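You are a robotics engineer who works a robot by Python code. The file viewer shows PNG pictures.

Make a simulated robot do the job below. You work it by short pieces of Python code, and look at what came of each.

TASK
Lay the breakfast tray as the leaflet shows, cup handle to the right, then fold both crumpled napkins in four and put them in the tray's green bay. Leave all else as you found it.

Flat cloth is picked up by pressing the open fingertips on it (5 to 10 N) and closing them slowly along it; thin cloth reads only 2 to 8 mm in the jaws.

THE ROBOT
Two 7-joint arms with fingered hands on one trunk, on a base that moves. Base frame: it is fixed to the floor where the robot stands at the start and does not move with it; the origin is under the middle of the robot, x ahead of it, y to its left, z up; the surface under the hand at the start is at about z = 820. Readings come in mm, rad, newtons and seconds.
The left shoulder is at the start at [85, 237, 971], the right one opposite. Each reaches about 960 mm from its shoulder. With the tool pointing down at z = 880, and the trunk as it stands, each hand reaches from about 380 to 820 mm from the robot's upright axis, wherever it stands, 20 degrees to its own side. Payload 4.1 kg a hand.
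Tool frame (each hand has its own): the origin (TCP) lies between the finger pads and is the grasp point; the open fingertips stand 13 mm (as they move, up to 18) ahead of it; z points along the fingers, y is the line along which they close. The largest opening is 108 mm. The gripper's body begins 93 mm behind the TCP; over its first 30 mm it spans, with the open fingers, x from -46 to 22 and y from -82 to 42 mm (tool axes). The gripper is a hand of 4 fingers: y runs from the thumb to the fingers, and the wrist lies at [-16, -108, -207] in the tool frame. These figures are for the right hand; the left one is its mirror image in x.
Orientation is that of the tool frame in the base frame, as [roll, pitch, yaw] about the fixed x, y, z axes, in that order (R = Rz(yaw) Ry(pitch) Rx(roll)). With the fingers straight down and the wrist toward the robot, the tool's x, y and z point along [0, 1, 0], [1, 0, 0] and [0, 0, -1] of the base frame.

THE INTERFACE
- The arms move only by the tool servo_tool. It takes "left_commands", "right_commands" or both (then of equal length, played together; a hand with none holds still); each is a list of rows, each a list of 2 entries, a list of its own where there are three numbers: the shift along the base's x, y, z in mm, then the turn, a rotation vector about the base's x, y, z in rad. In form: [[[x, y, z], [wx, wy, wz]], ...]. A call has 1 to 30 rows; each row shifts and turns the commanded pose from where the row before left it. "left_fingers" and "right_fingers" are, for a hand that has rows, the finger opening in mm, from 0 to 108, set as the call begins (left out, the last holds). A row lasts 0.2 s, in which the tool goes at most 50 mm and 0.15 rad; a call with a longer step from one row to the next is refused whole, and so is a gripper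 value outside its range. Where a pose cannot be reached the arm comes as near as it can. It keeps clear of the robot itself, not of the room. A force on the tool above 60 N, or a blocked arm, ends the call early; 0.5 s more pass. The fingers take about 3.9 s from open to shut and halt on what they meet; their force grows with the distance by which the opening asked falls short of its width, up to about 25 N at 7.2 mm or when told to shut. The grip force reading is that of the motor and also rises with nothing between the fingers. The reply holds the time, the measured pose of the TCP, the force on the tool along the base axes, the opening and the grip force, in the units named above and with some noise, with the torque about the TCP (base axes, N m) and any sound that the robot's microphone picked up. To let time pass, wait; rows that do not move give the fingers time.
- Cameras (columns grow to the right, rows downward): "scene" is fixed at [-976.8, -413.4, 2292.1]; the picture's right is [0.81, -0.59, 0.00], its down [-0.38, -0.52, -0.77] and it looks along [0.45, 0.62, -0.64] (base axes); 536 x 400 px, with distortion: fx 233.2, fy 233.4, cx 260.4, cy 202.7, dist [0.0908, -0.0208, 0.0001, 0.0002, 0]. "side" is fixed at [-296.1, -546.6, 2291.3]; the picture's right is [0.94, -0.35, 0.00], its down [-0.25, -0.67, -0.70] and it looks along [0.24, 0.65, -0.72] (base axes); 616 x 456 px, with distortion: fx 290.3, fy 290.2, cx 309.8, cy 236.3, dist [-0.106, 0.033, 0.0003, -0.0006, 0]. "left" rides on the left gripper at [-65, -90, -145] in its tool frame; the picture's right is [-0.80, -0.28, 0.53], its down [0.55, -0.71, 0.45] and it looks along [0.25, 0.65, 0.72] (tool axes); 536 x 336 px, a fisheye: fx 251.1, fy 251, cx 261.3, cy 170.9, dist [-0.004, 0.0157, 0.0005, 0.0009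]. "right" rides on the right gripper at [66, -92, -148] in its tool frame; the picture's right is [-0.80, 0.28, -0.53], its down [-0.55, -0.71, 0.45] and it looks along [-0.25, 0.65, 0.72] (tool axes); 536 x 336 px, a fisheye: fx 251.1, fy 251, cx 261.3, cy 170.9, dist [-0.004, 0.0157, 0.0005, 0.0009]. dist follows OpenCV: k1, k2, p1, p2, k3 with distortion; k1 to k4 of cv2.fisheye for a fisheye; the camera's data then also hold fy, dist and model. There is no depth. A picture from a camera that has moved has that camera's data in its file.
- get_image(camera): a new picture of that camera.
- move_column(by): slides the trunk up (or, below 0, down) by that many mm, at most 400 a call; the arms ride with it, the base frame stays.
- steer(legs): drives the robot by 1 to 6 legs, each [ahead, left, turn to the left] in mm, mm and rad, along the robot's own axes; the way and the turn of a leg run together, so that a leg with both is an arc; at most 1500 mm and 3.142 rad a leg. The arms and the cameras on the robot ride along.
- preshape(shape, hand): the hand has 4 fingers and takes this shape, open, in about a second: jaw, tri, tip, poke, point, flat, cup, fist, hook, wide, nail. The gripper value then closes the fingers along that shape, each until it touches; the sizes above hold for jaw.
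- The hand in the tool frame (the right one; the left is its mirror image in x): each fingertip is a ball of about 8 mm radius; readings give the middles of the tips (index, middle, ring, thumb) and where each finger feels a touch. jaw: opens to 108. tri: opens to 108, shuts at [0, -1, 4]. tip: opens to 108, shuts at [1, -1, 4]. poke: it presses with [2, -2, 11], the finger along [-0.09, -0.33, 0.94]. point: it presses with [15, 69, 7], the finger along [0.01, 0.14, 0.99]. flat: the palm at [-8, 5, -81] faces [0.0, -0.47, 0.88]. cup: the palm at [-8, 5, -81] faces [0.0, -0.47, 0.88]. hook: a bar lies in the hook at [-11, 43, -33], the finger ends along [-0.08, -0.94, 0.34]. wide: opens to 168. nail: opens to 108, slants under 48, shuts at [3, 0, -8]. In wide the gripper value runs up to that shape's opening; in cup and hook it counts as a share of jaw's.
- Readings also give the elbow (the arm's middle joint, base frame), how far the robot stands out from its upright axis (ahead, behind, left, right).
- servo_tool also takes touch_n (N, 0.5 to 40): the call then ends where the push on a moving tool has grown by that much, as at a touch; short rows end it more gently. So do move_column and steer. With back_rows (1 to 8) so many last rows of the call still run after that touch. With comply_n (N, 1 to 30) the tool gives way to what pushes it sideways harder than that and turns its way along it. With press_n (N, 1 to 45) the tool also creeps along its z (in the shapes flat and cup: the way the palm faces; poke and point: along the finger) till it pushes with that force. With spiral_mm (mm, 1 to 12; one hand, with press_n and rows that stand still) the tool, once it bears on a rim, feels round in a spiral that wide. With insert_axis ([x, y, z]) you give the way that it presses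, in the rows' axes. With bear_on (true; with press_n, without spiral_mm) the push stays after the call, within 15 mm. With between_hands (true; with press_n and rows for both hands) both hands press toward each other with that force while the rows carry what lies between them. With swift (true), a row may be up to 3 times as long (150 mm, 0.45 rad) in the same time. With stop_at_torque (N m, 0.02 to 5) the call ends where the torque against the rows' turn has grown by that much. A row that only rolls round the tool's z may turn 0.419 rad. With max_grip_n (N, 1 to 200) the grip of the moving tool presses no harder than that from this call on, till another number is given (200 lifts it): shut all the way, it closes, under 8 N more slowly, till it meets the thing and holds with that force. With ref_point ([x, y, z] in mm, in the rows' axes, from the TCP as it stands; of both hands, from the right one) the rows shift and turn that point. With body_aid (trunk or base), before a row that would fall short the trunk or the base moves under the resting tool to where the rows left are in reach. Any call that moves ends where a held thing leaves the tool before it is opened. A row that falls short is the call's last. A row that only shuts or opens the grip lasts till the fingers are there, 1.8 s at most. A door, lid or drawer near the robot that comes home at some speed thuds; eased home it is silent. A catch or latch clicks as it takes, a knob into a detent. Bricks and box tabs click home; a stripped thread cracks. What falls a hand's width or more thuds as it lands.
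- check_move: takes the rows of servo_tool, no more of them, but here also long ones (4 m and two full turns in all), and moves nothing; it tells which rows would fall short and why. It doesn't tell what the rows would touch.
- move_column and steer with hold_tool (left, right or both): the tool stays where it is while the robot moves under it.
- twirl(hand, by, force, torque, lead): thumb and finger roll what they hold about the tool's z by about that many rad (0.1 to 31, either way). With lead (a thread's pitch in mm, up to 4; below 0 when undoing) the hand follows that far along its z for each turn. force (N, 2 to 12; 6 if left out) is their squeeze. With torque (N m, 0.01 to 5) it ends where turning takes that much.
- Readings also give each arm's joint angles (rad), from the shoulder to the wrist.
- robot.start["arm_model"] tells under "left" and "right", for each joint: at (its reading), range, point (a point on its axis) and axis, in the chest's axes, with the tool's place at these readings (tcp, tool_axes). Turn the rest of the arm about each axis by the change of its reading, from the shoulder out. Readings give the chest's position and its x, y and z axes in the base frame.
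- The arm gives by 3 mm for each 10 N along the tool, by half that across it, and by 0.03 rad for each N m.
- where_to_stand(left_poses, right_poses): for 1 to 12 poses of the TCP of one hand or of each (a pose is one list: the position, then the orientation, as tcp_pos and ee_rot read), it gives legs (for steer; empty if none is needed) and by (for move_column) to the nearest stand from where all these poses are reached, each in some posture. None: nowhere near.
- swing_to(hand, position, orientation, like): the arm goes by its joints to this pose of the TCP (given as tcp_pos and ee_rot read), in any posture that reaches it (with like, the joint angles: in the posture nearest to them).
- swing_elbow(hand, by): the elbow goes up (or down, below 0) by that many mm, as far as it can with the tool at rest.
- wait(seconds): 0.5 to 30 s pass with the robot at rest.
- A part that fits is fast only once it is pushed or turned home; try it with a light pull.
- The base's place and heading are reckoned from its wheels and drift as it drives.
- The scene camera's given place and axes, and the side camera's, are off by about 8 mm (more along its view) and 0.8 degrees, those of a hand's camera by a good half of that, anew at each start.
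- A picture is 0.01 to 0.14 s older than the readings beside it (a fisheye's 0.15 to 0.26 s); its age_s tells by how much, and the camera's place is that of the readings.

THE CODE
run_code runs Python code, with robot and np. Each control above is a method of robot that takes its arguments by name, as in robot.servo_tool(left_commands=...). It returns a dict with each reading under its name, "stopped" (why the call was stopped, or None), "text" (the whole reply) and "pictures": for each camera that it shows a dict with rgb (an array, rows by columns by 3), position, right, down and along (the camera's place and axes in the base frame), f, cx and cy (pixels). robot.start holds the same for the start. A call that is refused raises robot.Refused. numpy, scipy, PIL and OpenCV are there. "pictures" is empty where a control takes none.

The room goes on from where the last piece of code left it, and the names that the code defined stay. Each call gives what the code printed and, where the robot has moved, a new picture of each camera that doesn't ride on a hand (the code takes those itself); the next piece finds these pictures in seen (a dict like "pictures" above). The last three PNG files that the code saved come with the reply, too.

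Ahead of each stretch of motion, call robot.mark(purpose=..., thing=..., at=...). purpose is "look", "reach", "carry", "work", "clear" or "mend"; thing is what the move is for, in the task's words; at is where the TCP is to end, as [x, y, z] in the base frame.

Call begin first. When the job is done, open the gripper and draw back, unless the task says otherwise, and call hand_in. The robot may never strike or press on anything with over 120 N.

Request:
begin()

```text
The code runs in /workdir/runs/start0.
time: 0.0
left_tcp_pos: [537.1, 408.4, 984.7]
left_ee_rot: [-3.14, 0.0, 1.572]
left_force: [0.0, 0.0, 0.0]
left_torque: [0.0, 0.0, 0.0]
left_width: 107.5
left_finger_force: 0.1
left_shape: jaw
left_fingertips: [[-8.6, 60.7, 3.3], [10.4, 62.6, 3.9], [28.0, 62.1, 0.5], [6.5, -60.8, 2.5]]
left_joint angles: [0.754, 1.445, -0.042, 2.189, 1.44, -1.716, 0.826]
left_elbow: [217.0, 598.0, 983.0]
right_tcp_pos: [557.0, -73.5, 987.7]
right_ee_rot: [-3.142, 0.002, 1.573]
right_force: [0.0, 0.0, 0.0]
right_torque: [0.0, 0.0, 0.0]
right_width: 107.8
right_finger_force: 0.0
right_shape: jaw
right_fingertips: [[9.2, 61.0, 3.6], [-10.4, 61.8, 3.3], [-27.9, 61.3, 0.5], [-6.8, -60.8, 2.4]]
right_joint angles: [1.712, 0.934, -0.948, 1.836, -1.796, 1.733, -1.922]
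right_elbow: [409.0, -410.0, 1111.0]
trunk travel left (down, up): [-472.0, 468.0]
robot x, y, heading: [6.3, -1.3, 0.001]
stands out: [640.0, 290.0, 680.0, 480.0]
chest position: [3.6, 1.2, 965.1]
chest axes: [[1.0, 0.0, -0.0037], [0.0, 1.0, -0.0012], [0.0037, 0.0012, 1.0]]
at 0 s; pictures: scene, side
```

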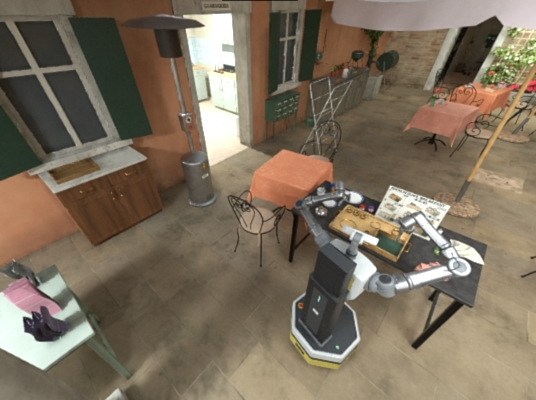

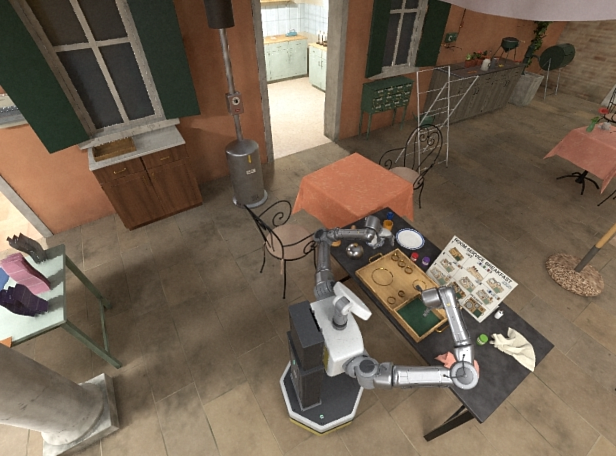

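```python
from PIL import Image
import cv2
def save(p,name,scale=1,crop=None):
    im=Image.fromarray(p['rgb'] if isinstance(p,dict) else p)
    if crop: im=im.crop(crop)
    if scale!=1: im=im.resize((int(im.width*scale),int(im.height*scale)),Image.LANCZOS)
    im.save(name)
def grab(c):
    r=robot.get_image(camera=c)
    return r['pictures'][c]
P={c:grab(c) for c in ['left','right','side','scene']}
print({k:v for k,v in P['left'].items() if k!='rgb'})
print(robot.start.keys()); print(robot.start['arm_model'])
save(P['left'],'l.png',2.5);save(P['right'],'r.png',2.5);save(P['side'],'s.png',5,(310,190,570,430))
```

```text
{'position': array([ 447.8,  343.8, 1128.8]), 'right': array([-0.2823, -0.7987, -0.5315]), 'down': array([-0.7082,  0.5471, -0.4462]), 'along': array([ 0.6471,  0.2504, -0.7202]), 'f': 251.1, 'cx': 261.3, 'cy': 170.9, 'fy': 251.0, 'dist': array([-0.004 ,  0.0157,  0.0005,  0.0009]), 'model': 'fisheye', 'age_s': 0.174}
dict_keys(['stopped', 'text', 'time', 'left_tcp_pos', 'left_ee_rot', 'left_force', 'left_torque', 'left_width', 'left_finger_force', 'left_shape', 'left_fingertips', 'left_joint angles', 'left_elbow', 'right_tcp_pos', 'right_ee_rot', 'right_force', 'right_torque', 'right_width', 'right_finger_force', 'right_shape', 'right_fingertips', 'right_joint angles', 'right_elbow', 'trunk travel left (down, up)', 'robot x, y, heading', 'stands out', 'chest position', 'chest axes', 'pictures', 'arm_model'])
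{'left': {'at': [0.75416, 1.44426, -0.04119, 2.18917, 1.44025, -1.71479, 0.82572], 'range': [[-1.15192, 2.96706], [-0.40143, 2.56563], [-2.56563, 2.56563], [0.03491, 2.51327], [-2.86234, 2.86234], [-2.00713, 2.00713], [-3.00197, 3.00197]], 'point': [[66.4, 164.5, 0.7], [81.3, 236.3, 6.5], [113.8, 346.5, 4.6], [213.5, 596.8, 19.8], [281.8, 540.7, 85.6], [420.5, 421.5, 231.3], [453.8, 421.7, 187.5]], 'axis': [[0.0011, -0.955, -0.2967], [0.7265, -0.2031, 0.6565], [-0.2833, -0.9589, 0.0168], [0.5957, -0.1897, -0.7805], [-0.4482, 0.7279, -0.519], [-0.5833, -0.678, -0.4472], [-0.606, -0.0032, 0.7954]], 'slides': [False, False, False, False, False, False, False], 'tcp': [529.8, 406.1, 24.8], 'tool_axes': [[-0.002, 1.0, 0.0025], [1.0, 0.002, 0.0053], [0.0053, 0.0025, -1.0]]}, 'right': {'at': [1.71304, 0.93375, -0.94841, 1.83591, -1.79629, 1.73381, -1.92126], 'range': [[-1.15192, 2.96706], [-0.40143, 2.56563], [-2.56563, 2.56563], [0.03491, 2.51327], [-2.86234, 2.86234], [-2.00713, 2.00713], [-3.00197, 3.00197]], 'point': [[66.4, -166.8, 0.3], [87.9, -233.1, 24.1], [179.4, -294.2, 57.0], [405.2, -411.2, 147.2], [450.7, -322.8, 194.8], [440.1, -92.4, 233.0], [473.5, -92.3, 189.3]], 'axis': [[-0.0011, -0.9557, 0.2944], [0.1452, -0.2914, -0.9455], [0.7966, -0.5323, 0.2864], [-0.4601, -0.2266, 0.8585], [0.1697, 0.9266, 0.3356], [-0.7465, 0.3432, -0.57], [0.6073, 0.0014, -0.7945]], 'slides': [False, False, False, False, False, False, False], 'tcp': [549.7, -75.9, 26.8], 'tool_axes': [[-0.001, 1.0, 0.001], [1.0, 0.001, 0.0068], [0.0068, 0.001, -1.0]]}}
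at 0 s; pictures: l.png, r.png, s.png
```

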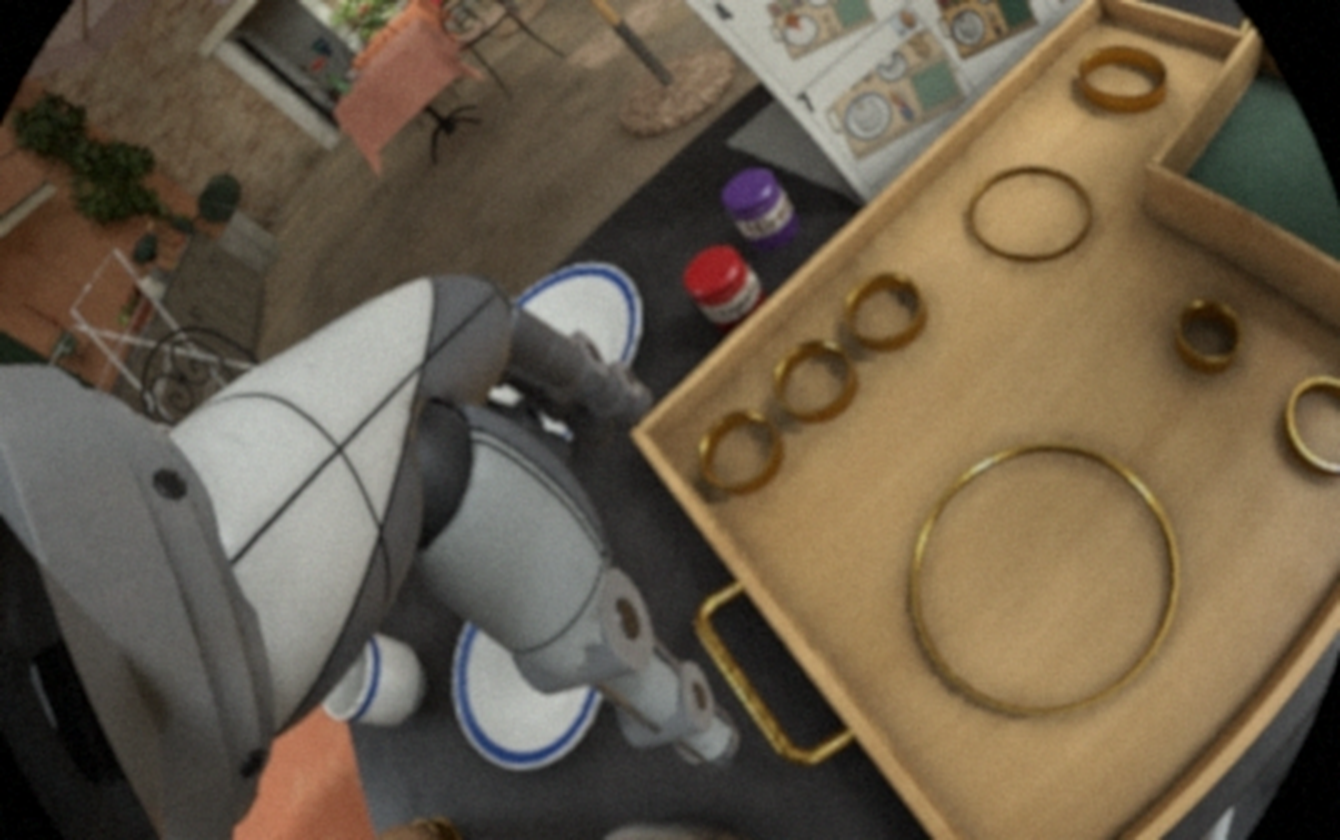

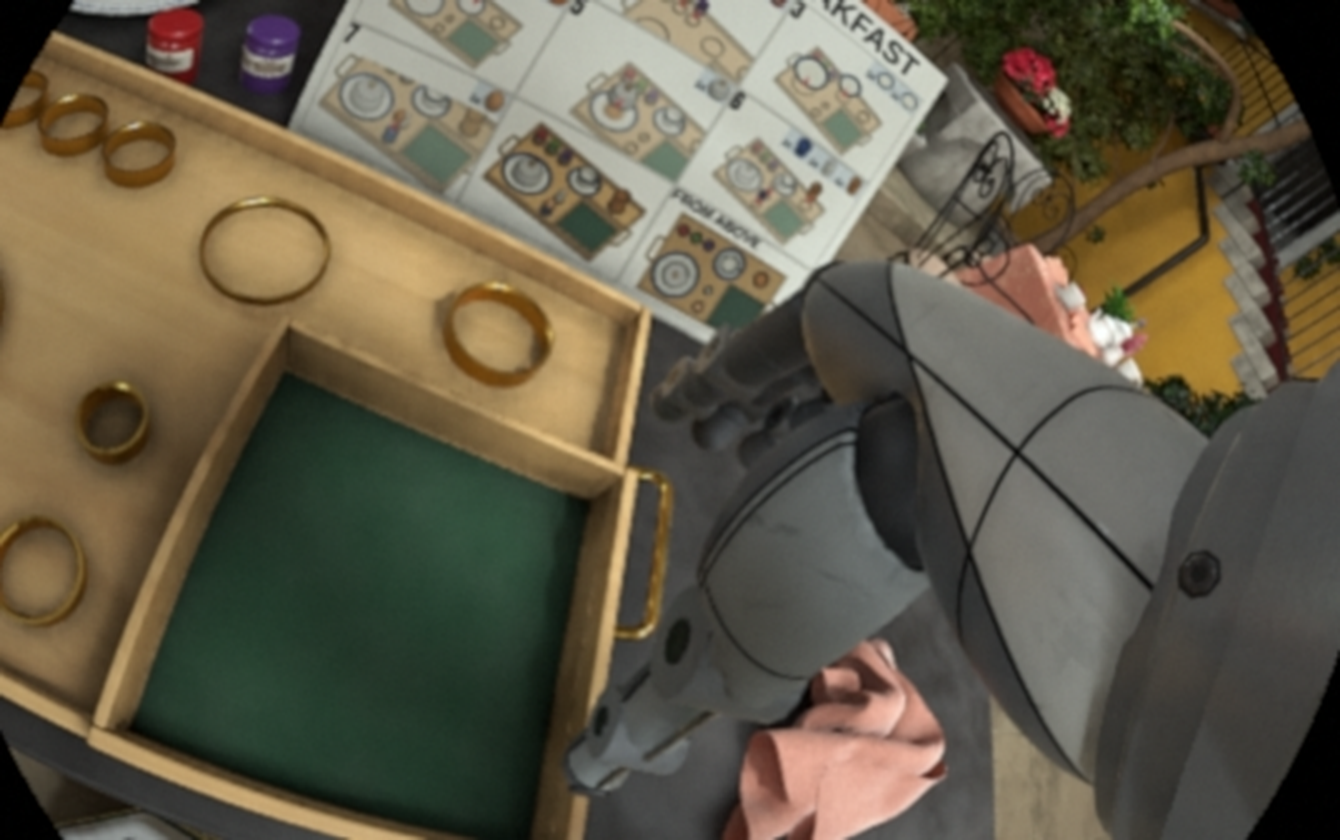

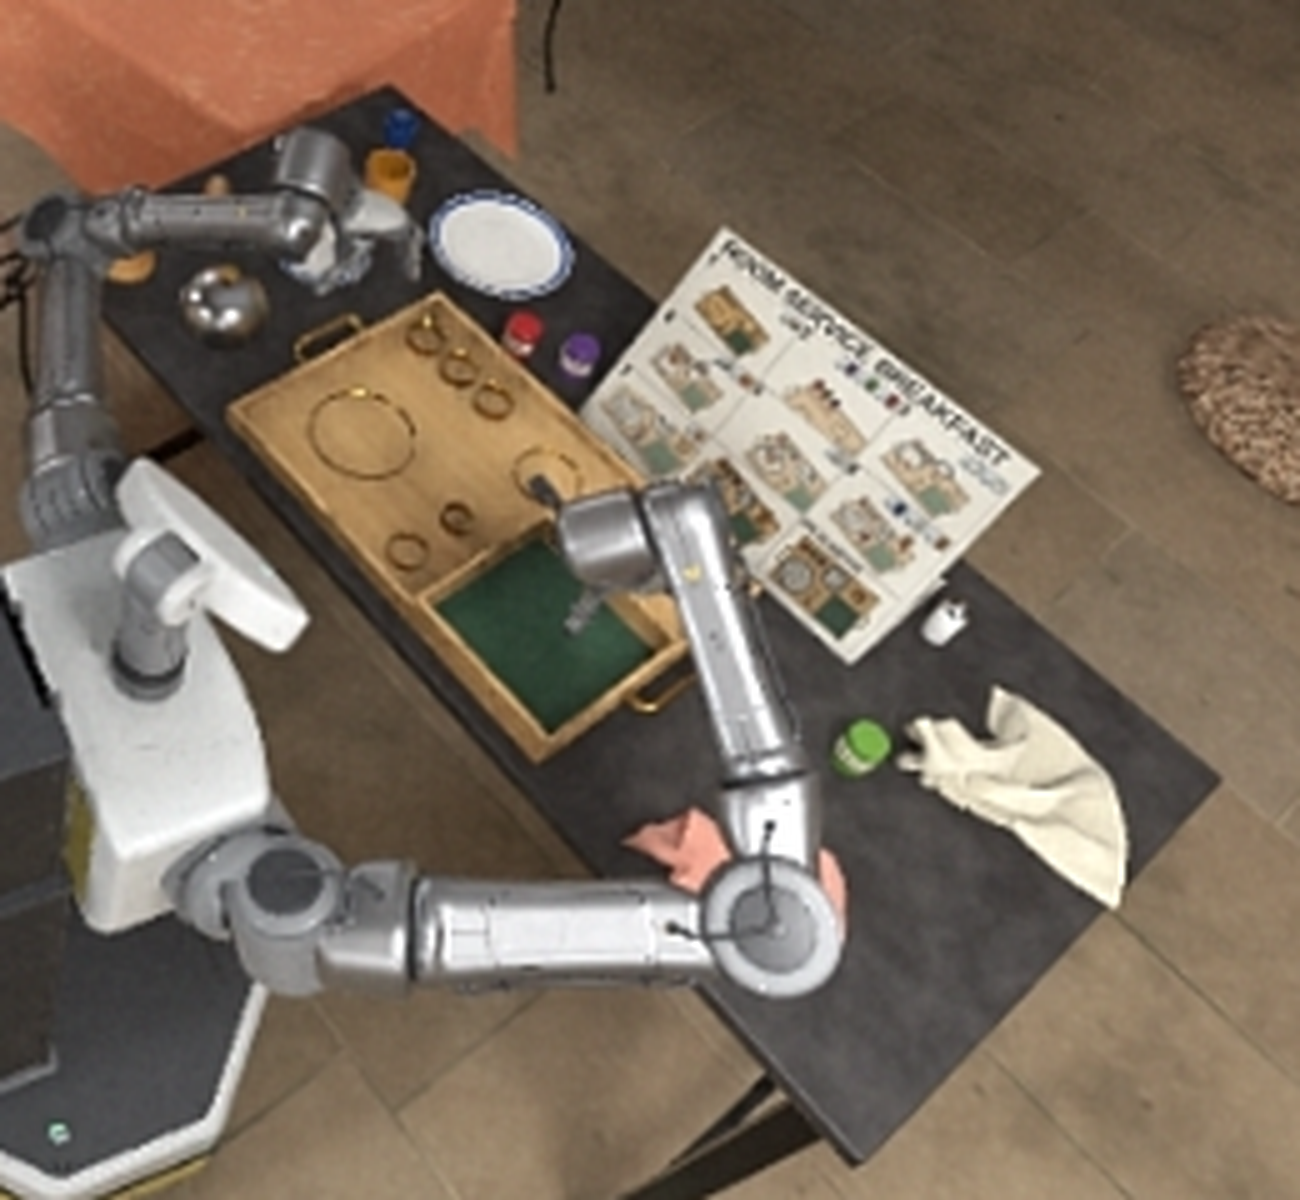

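```python
from scipy.spatial.transform import Rotation as Rot
def camR(p): return np.array([p['right'],p['down'],p['along']],float)
def proj(p,X):
    X=np.asarray(X,float); sh=X.shape[:-1]; X=X.reshape(-1,3)
    c=(X-np.array(p['position']))@camR(p).T
    fx=p['f'];fy=p.get('fy',fx);d=np.array(p.get('dist',np.zeros(5)))
    if p.get('model')=='fisheye':
        r=np.hypot(c[:,0],c[:,1])+1e-9; th=np.arctan2(r,c[:,2])
        td=th*(1+d[0]*th**2+d[1]*th**4+d[2]*th**6+d[3]*th**8)
        u=fx*td*c[:,0]/r+p['cx'];v=fy*td*c[:,1]/r+p['cy']
    else:
        z=np.maximum(c[:,2],1e-3)
        x=c[:,0]/z;y=c[:,1]/z;r2=x*x+y*y
        k=1+d[0]*r2+d[1]*r2**2+d[4]*r2**3
        u=fx*(x*k+2*d[2]*x*y+d[3]*(r2+2*x*x))+p['cx'];v=fy*(y*k+d[2]*(r2+2*y*y)+2*d[3]*x*y)+p['cy']
    return np.stack([u,v],-1).reshape(sh+(2,))
def ray(p,u,v):
    K=np.array([[p['f'],0,p['cx']],[0,p.get('fy',p['f']),p['cy']],[0,0,1.]])
    d=np.array(p['dist'],float)
    if p.get('model')=='fisheye':
        x=(u-K[0,2])/K[0,0];y=(v-K[1,2])/K[1,1];td=np.hypot(x,y)+1e-12;th=td
        for i in range(30): th=td/(1+d[0]*th**2+d[1]*th**4+d[2]*th**6+d[3]*th**8)
        c=np.array([np.sin(th)*x/td,np.sin(th)*y/td,np.cos(th)])
    else:
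        q=cv2.undistortPoints(np.array([[[u,v]]],float),K,d)[0,0]; c=np.array([q[0],q[1],1])
    w=c@camR(p); return w/np.linalg.norm(w)
def hit(p,u,v,z):
    w=ray(p,u,v);o=np.array(p['position']);return o+w*(z-o[2])/w[2]
def tri(obs):
    A=np.zeros((3,3));b=np.zeros(3)
    for p,u,v in obs:
        w=ray(p,u,v);M=np.eye(3)-np.outer(w,w);A+=M;b+=M@np.array(p['position'])
    X=np.linalg.solve(A,b)
    return X,[np.round(proj(p,X)-[u,v],1) for p,u,v in obs]
def avg(c,n=6):
    ps=[grab(c) for i in range(n)]
    p=dict(ps[-1]);p['rgb']=np.clip(np.mean([q['rgb'].astype(float) for q in ps],0)+.5,0,255).astype(np.uint8);return p
def top(p,z,x0,x1,y0,y1,s=1.0,grid=50,name=None,pts=None,gain=1):
    # picture: up = +x, left = +y ; s px per mm
    H=int((x1-x0)*s);W=int((y1-y0)*s)
    xs=x1-(np.arange(H)+.5)/s;ys=y1-(np.arange(W)+.5)/s
    X=np.stack([np.repeat(xs[:,None],W,1),np.repeat(ys[None],H,0),np.full((H,W),z)],-1)
    uv=proj(p,X).astype(np.float32)
    im=cv2.remap(p['rgb'],uv[...,0],uv[...,1],cv2.INTER_CUBIC)
    if gain!=1: im=np.clip(im.astype(float)*gain,0,255).astype(np.uint8)
    if grid:
        ov=im.copy()
        for x in range(int(np.ceil(x0/grid))*grid,int(x1)+1,grid):
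            r=int((x1-x)*s);cv2.line(ov,(0,r),(W,r),(0,255,255),1)
        for y in range(int(np.ceil(y0/grid))*grid,int(y1)+1,grid):
            c=int((y1-y)*s);cv2.line(ov,(c,0),(c,H),(0,255,255),1)
        im=cv2.addWeighted(ov,.3,im,.7,0)
        for x in range(int(np.ceil(x0/grid))*grid,int(x1)+1,grid):
            r=int((x1-x)*s);cv2.putText(im,str(x),(2,r-2),0,.4,(255,255,0),1)
        for y in range(int(np.ceil(y0/grid))*grid,int(y1)+1,grid):
            c=int((y1-y)*s);cv2.putText(im,str(y),(c+2,12),0,.4,(255,255,0),1)
    if pts is not None:
        for q in pts:
            cv2.drawMarker(im,(int((y1-q[1])*s),int((x1-q[0])*s)),(255,0,255),0,10,1)
    if name: Image.fromarray(im).save(name)
    return im
P0={c:avg(c,8) for c in ['left','right','side','scene']}
top(P0['side'],820,250,1000,-800,900,0.9,100,'a.png')
top(P0['scene'],820,250,1000,-800,900,0.9,100,'b.png')
save(P0['scene'],'c.png',6,(290,160,500,310))
```

```text
at 0 s; pictures: a.png, b.png, c.png
```

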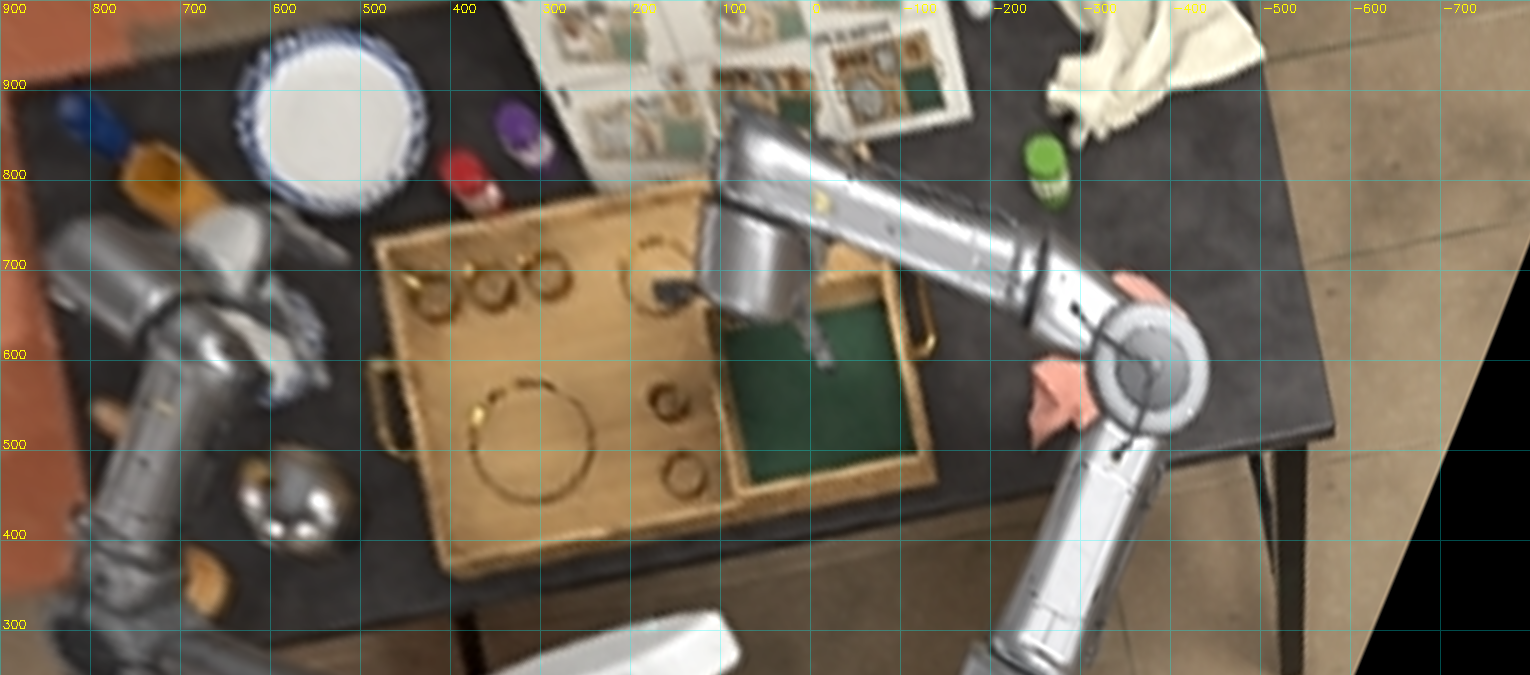

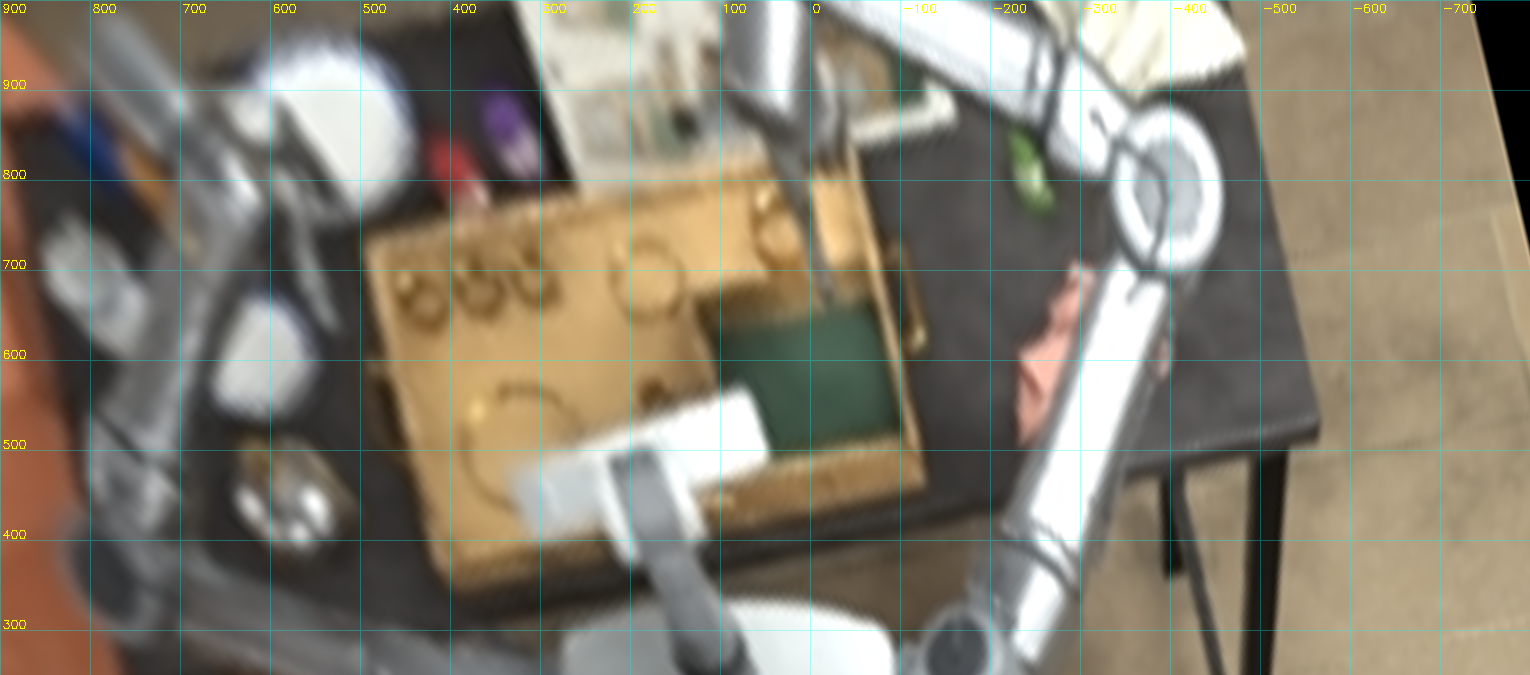

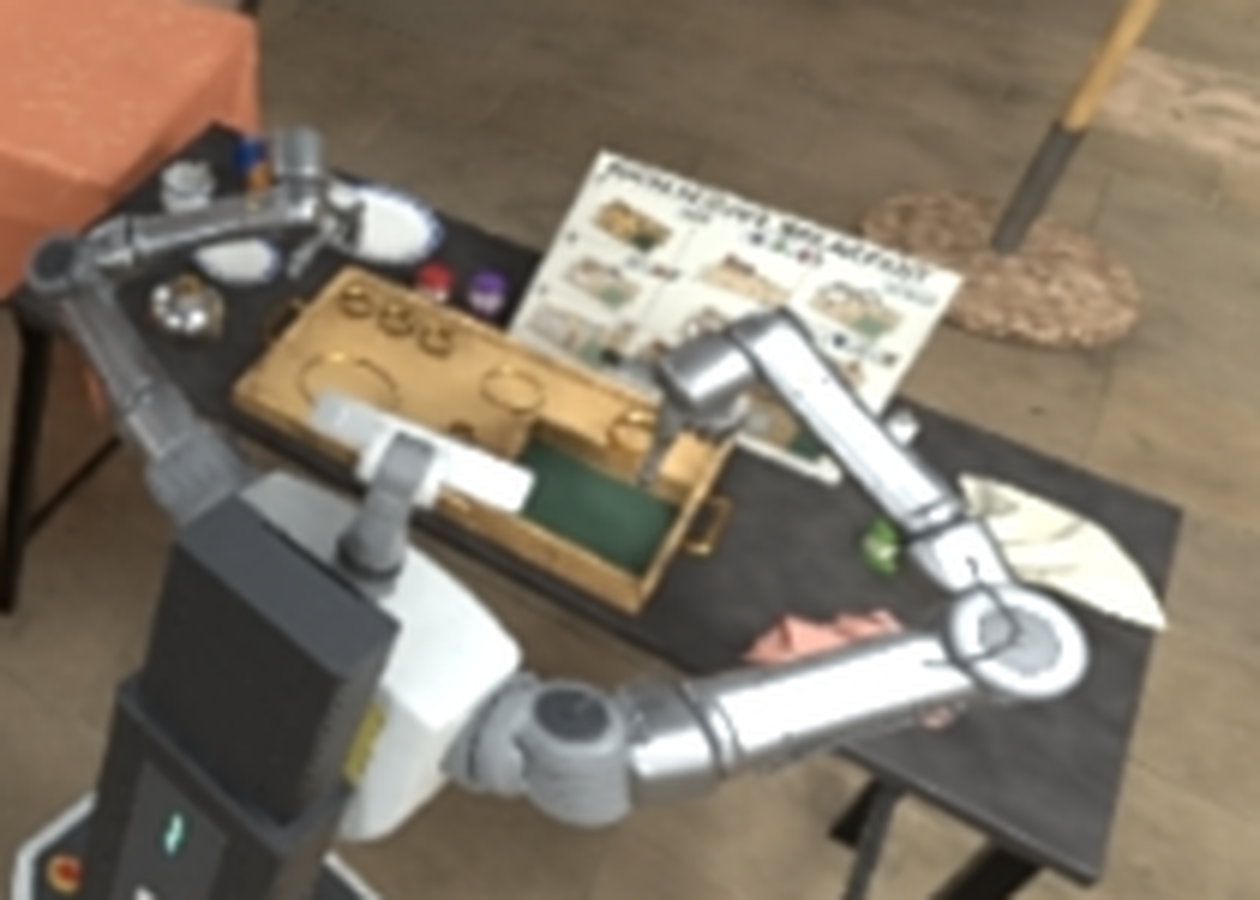

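```python
def px(U,V,s,o=(0,0)): return ((U+.5)/s-.5+o[0],(V+.5)/s-.5+o[1])
S=lambda U,V:(P0['side'],)+px(U,V,5,(310,190))
C=lambda U,V:(P0['scene'],)+px(U,V,6,(290,160))
Rr=lambda U,V:(P0['right'],)+px(U,V,2.5)
Ll=lambda U,V:(P0['left'],)+px(U,V,2.5)
for n,o in [('TL',[S(725,228),C(602,150)]),('TR',[S(1040,470),C(964,272),Rr(946,80)]),('BR',[S(850,662),C(836,484)]),('BL',[S(580,410),C(508,330),Rr(290,128),Ll(865,200)]),
 ('trayFL',[S(438,293),C(350,268),Ll(636,432),Rr(52,34)]),('trayFR',[Ll(1255,28),Rr(650,310)]),('baycorner',[Ll(1155,165),Rr(288,322)]),
 ('red',[S(524,322),Ll(714,270),Rr(174,24)]),('purple',[S(582,347),Ll(750,190),Rr(271,32)]),('ringA3',[Ll(885,310),Rr(140,148),S(492,396)]),('saucerring',[Ll(1029,212),Rr(265,248)]),('ringR',[Ll(1122,72),Rr(498,328)]),('ringsmall',[Ll(1208,330),Rr(114,415)])]:
    print(n,*[np.round(a,1) for a in tri(o)])
```

```text
TL [ 990.4  306.  1033.5] [[-0.3 -1.4]
 [ 0.5  0.9]]
TR [1014.4 -140.9 1087. ] [[-1.6 -1.6]
 [ 2.2  1.5]
 [-1.2 -2.7]]
BR [ 894.5 -165.8  796.7] [[-0.4 -1.2]
 [ 0.7  0.8]]
BL [787.3 241.2 824.8] [[-0.7 -0.4]
 [ 1.4  1.1]
 [-1.5 -3.1]
 [-1.8  1.2]]
trayFL [724.9 474.5 824.4] [[ 0.   0.3]
 [ 1.3  0.5]
 [-4.9  4.9]
 [-0.8 -0.7]]
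trayFR [679.5 -43.2 913.6] [[ -8.9 -20.9]
 [-20.7  20.2]]
baycorner [634.5 102.  859.7] [[ 1.8  2.2]
 [ 1.6 -2.7]]
red [770.9 358.5 865.5] [[-0.4  0.8]
 [-1.5  0.3]
 [ 1.3 -2. ]]
purple [824.7 302.1 861.6] [[-0.4  0.1]
 [-0.1  0.4]
 [ 1.4 -0.7]]
ringA3 [682.6 285.7 838. ] [[-0.5  0.6]
 [ 0.1 -2.4]
 [-0.1  0.7]]
saucerring [688.3 164.1 824.3] [[ 1.4  1.8]
 [ 1.2 -2. ]]
ringR [738.1  11.2 831.2] [[ 1.4  1.9]
 [ 1.3 -2.3]]
ringsmall [547.9 149.7 833.6] [[ 2.8  3.3]
 [ 2.3 -3.9]]
at 0 s; pictures: none, as the robot has not moved
```

```python
def virt(p,target,fov_f,size=(1200,900),up=(0,0,1),name=None,gain=1):
    o=np.array(p['position']);a=np.array(target,float)-o;a/=np.linalg.norm(a)
    r=np.cross(a,up);r/=np.linalg.norm(r);d=np.cross(a,r)
    W,H=size
    uu,vv=np.meshgrid(np.arange(W)-W/2,np.arange(H)-H/2)
    X=o+(a*fov_f+uu[...,None]*r+vv[...,None]*d)
    uv=proj(p,X).astype(np.float32)
    im=cv2.remap(p['rgb'],uv[...,0],uv[...,1],cv2.INTER_CUBIC)
    if gain!=1: im=np.clip(im.astype(float)*gain,0,255).astype(np.uint8)
    q=dict(position=o,right=r,down=d,along=a,f=fov_f,fy=fov_f,cx=W/2,cy=H/2,dist=np.zeros(5),rgb=im)
    if name: Image.fromarray(im).save(name)
    return q
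src=np.float32([px(725,228,5,(310,190)),px(1040,470,5,(310,190)),px(850,662,5,(310,190)),px(580,410,5,(310,190))])
Hh=cv2.getPerspectiveTransform(src,np.float32([[0,0],[1200,0],[1200,850],[0,850]]))
Image.fromarray(cv2.warpPerspective(P0['side']['rgb'],Hh,(1200,850),flags=cv2.INTER_CUBIC)).save('a.png')
virt(P0['right'],[880,40,900],1100,(1400,900),name='b.png',gain=1.3);
virt(P0['left'],[840,150,880],1100,(1400,900),name='c.png',gain=1.3);
```

```text
at 0 s; pictures: a.png, b.png, c.png
```

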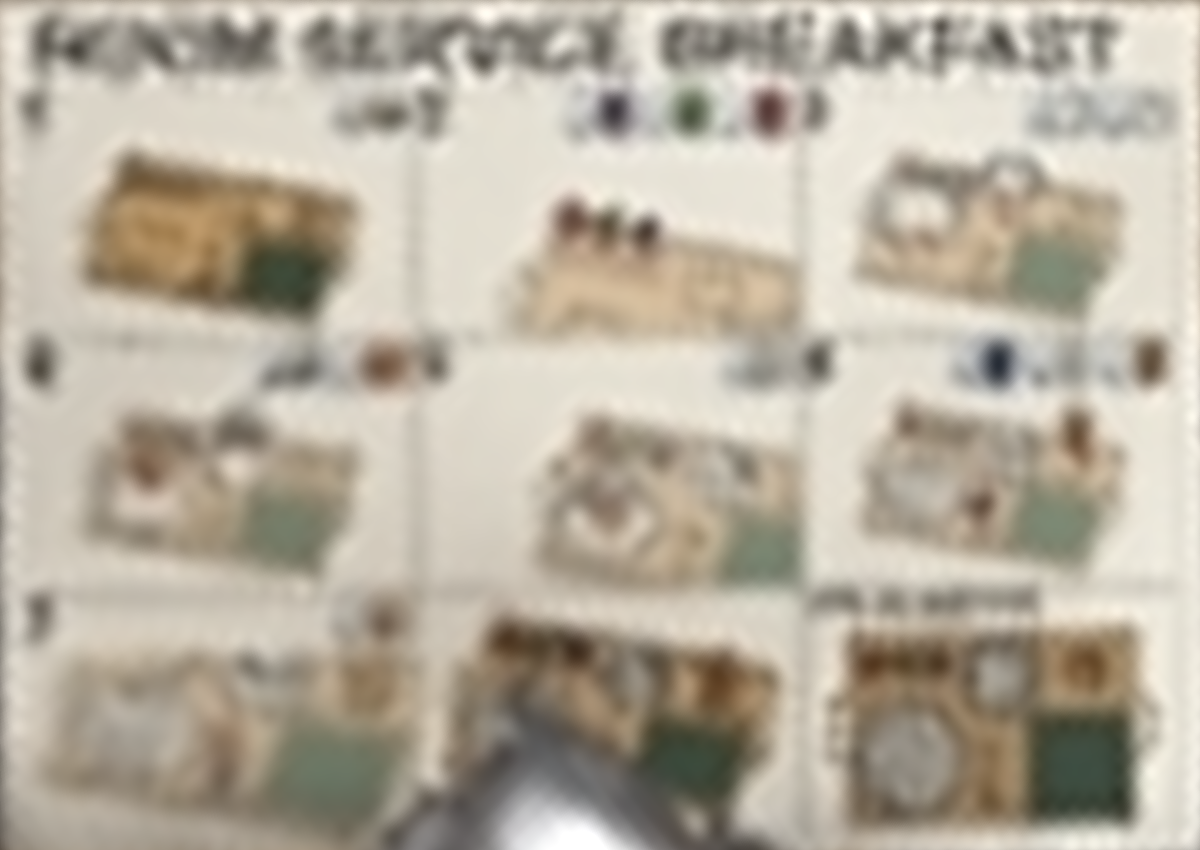

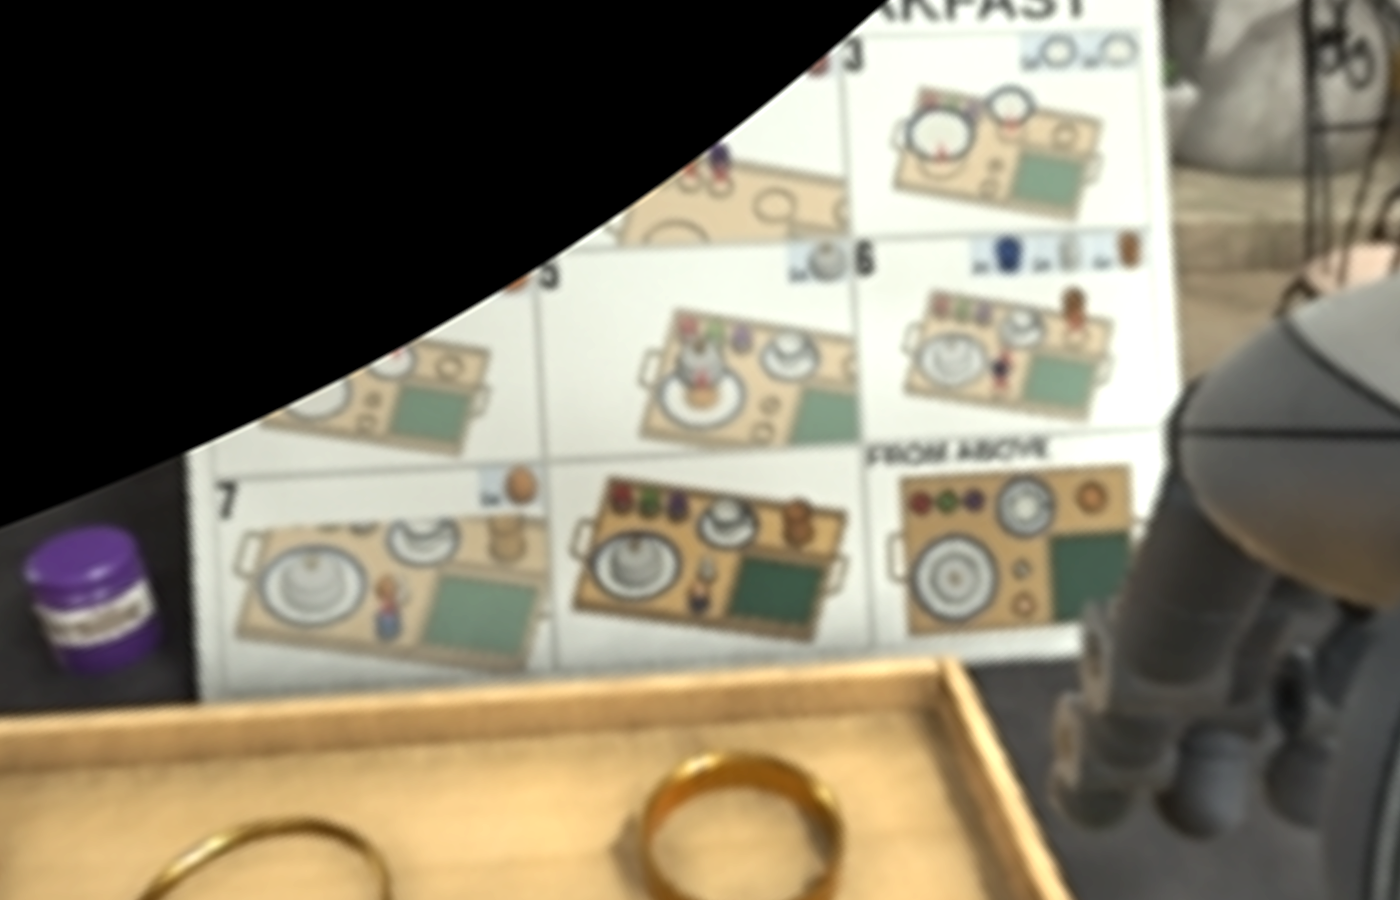

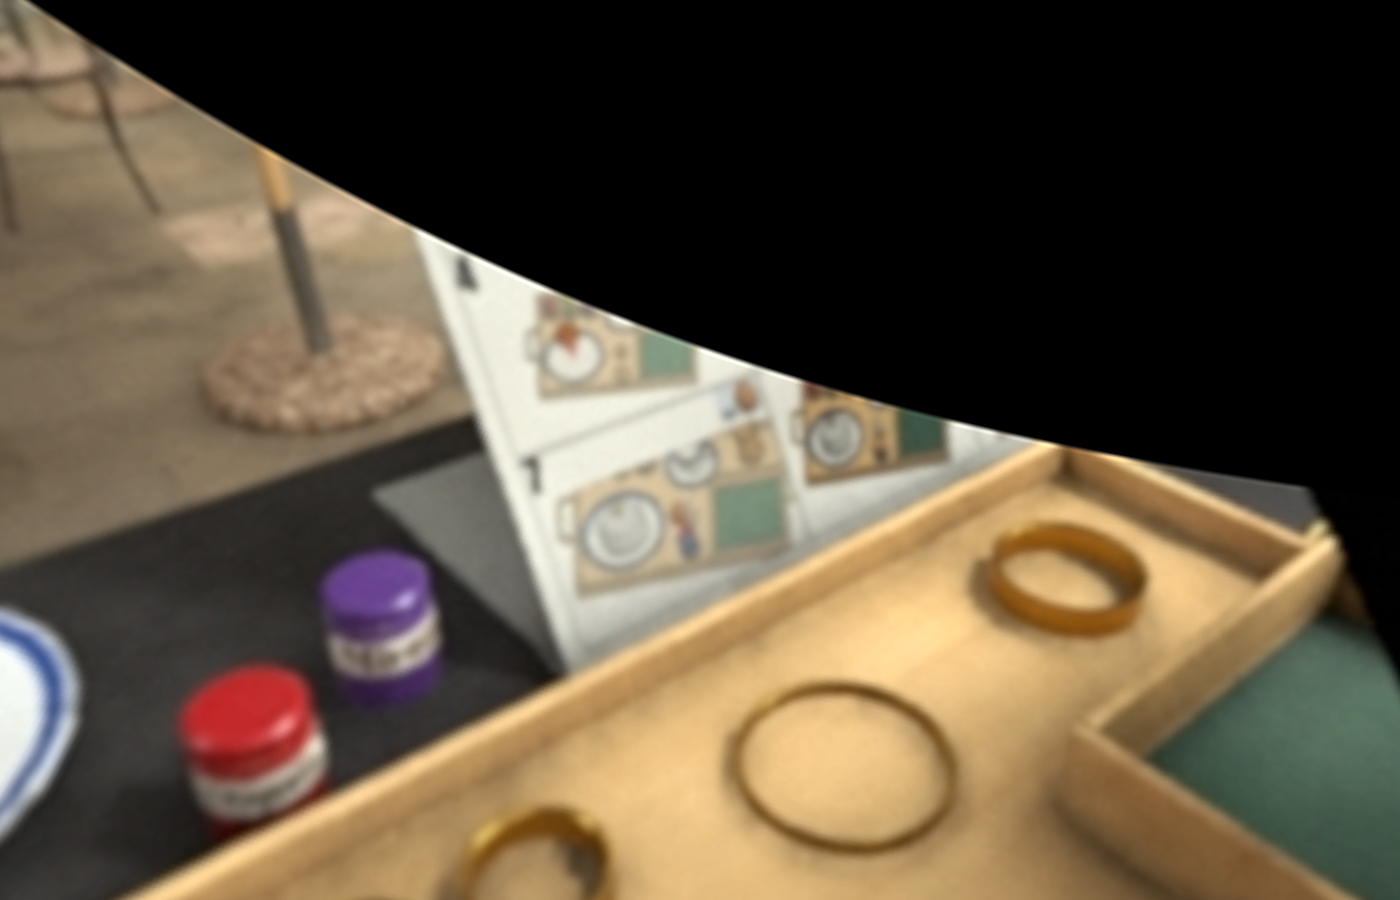

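```python
top(P0['left'],820,300,950,-150,800,1.5,50,'a.png',gain=1.3)
top(P0['right'],820,350,950,-450,500,1.5,50,'b.png',gain=1.3)
top(P0['side'],820,250,1150,-650,950,0.95,100,'c.png',gain=1.2);
```

```text
at 0 s; pictures: a.png, b.png, c.png
```

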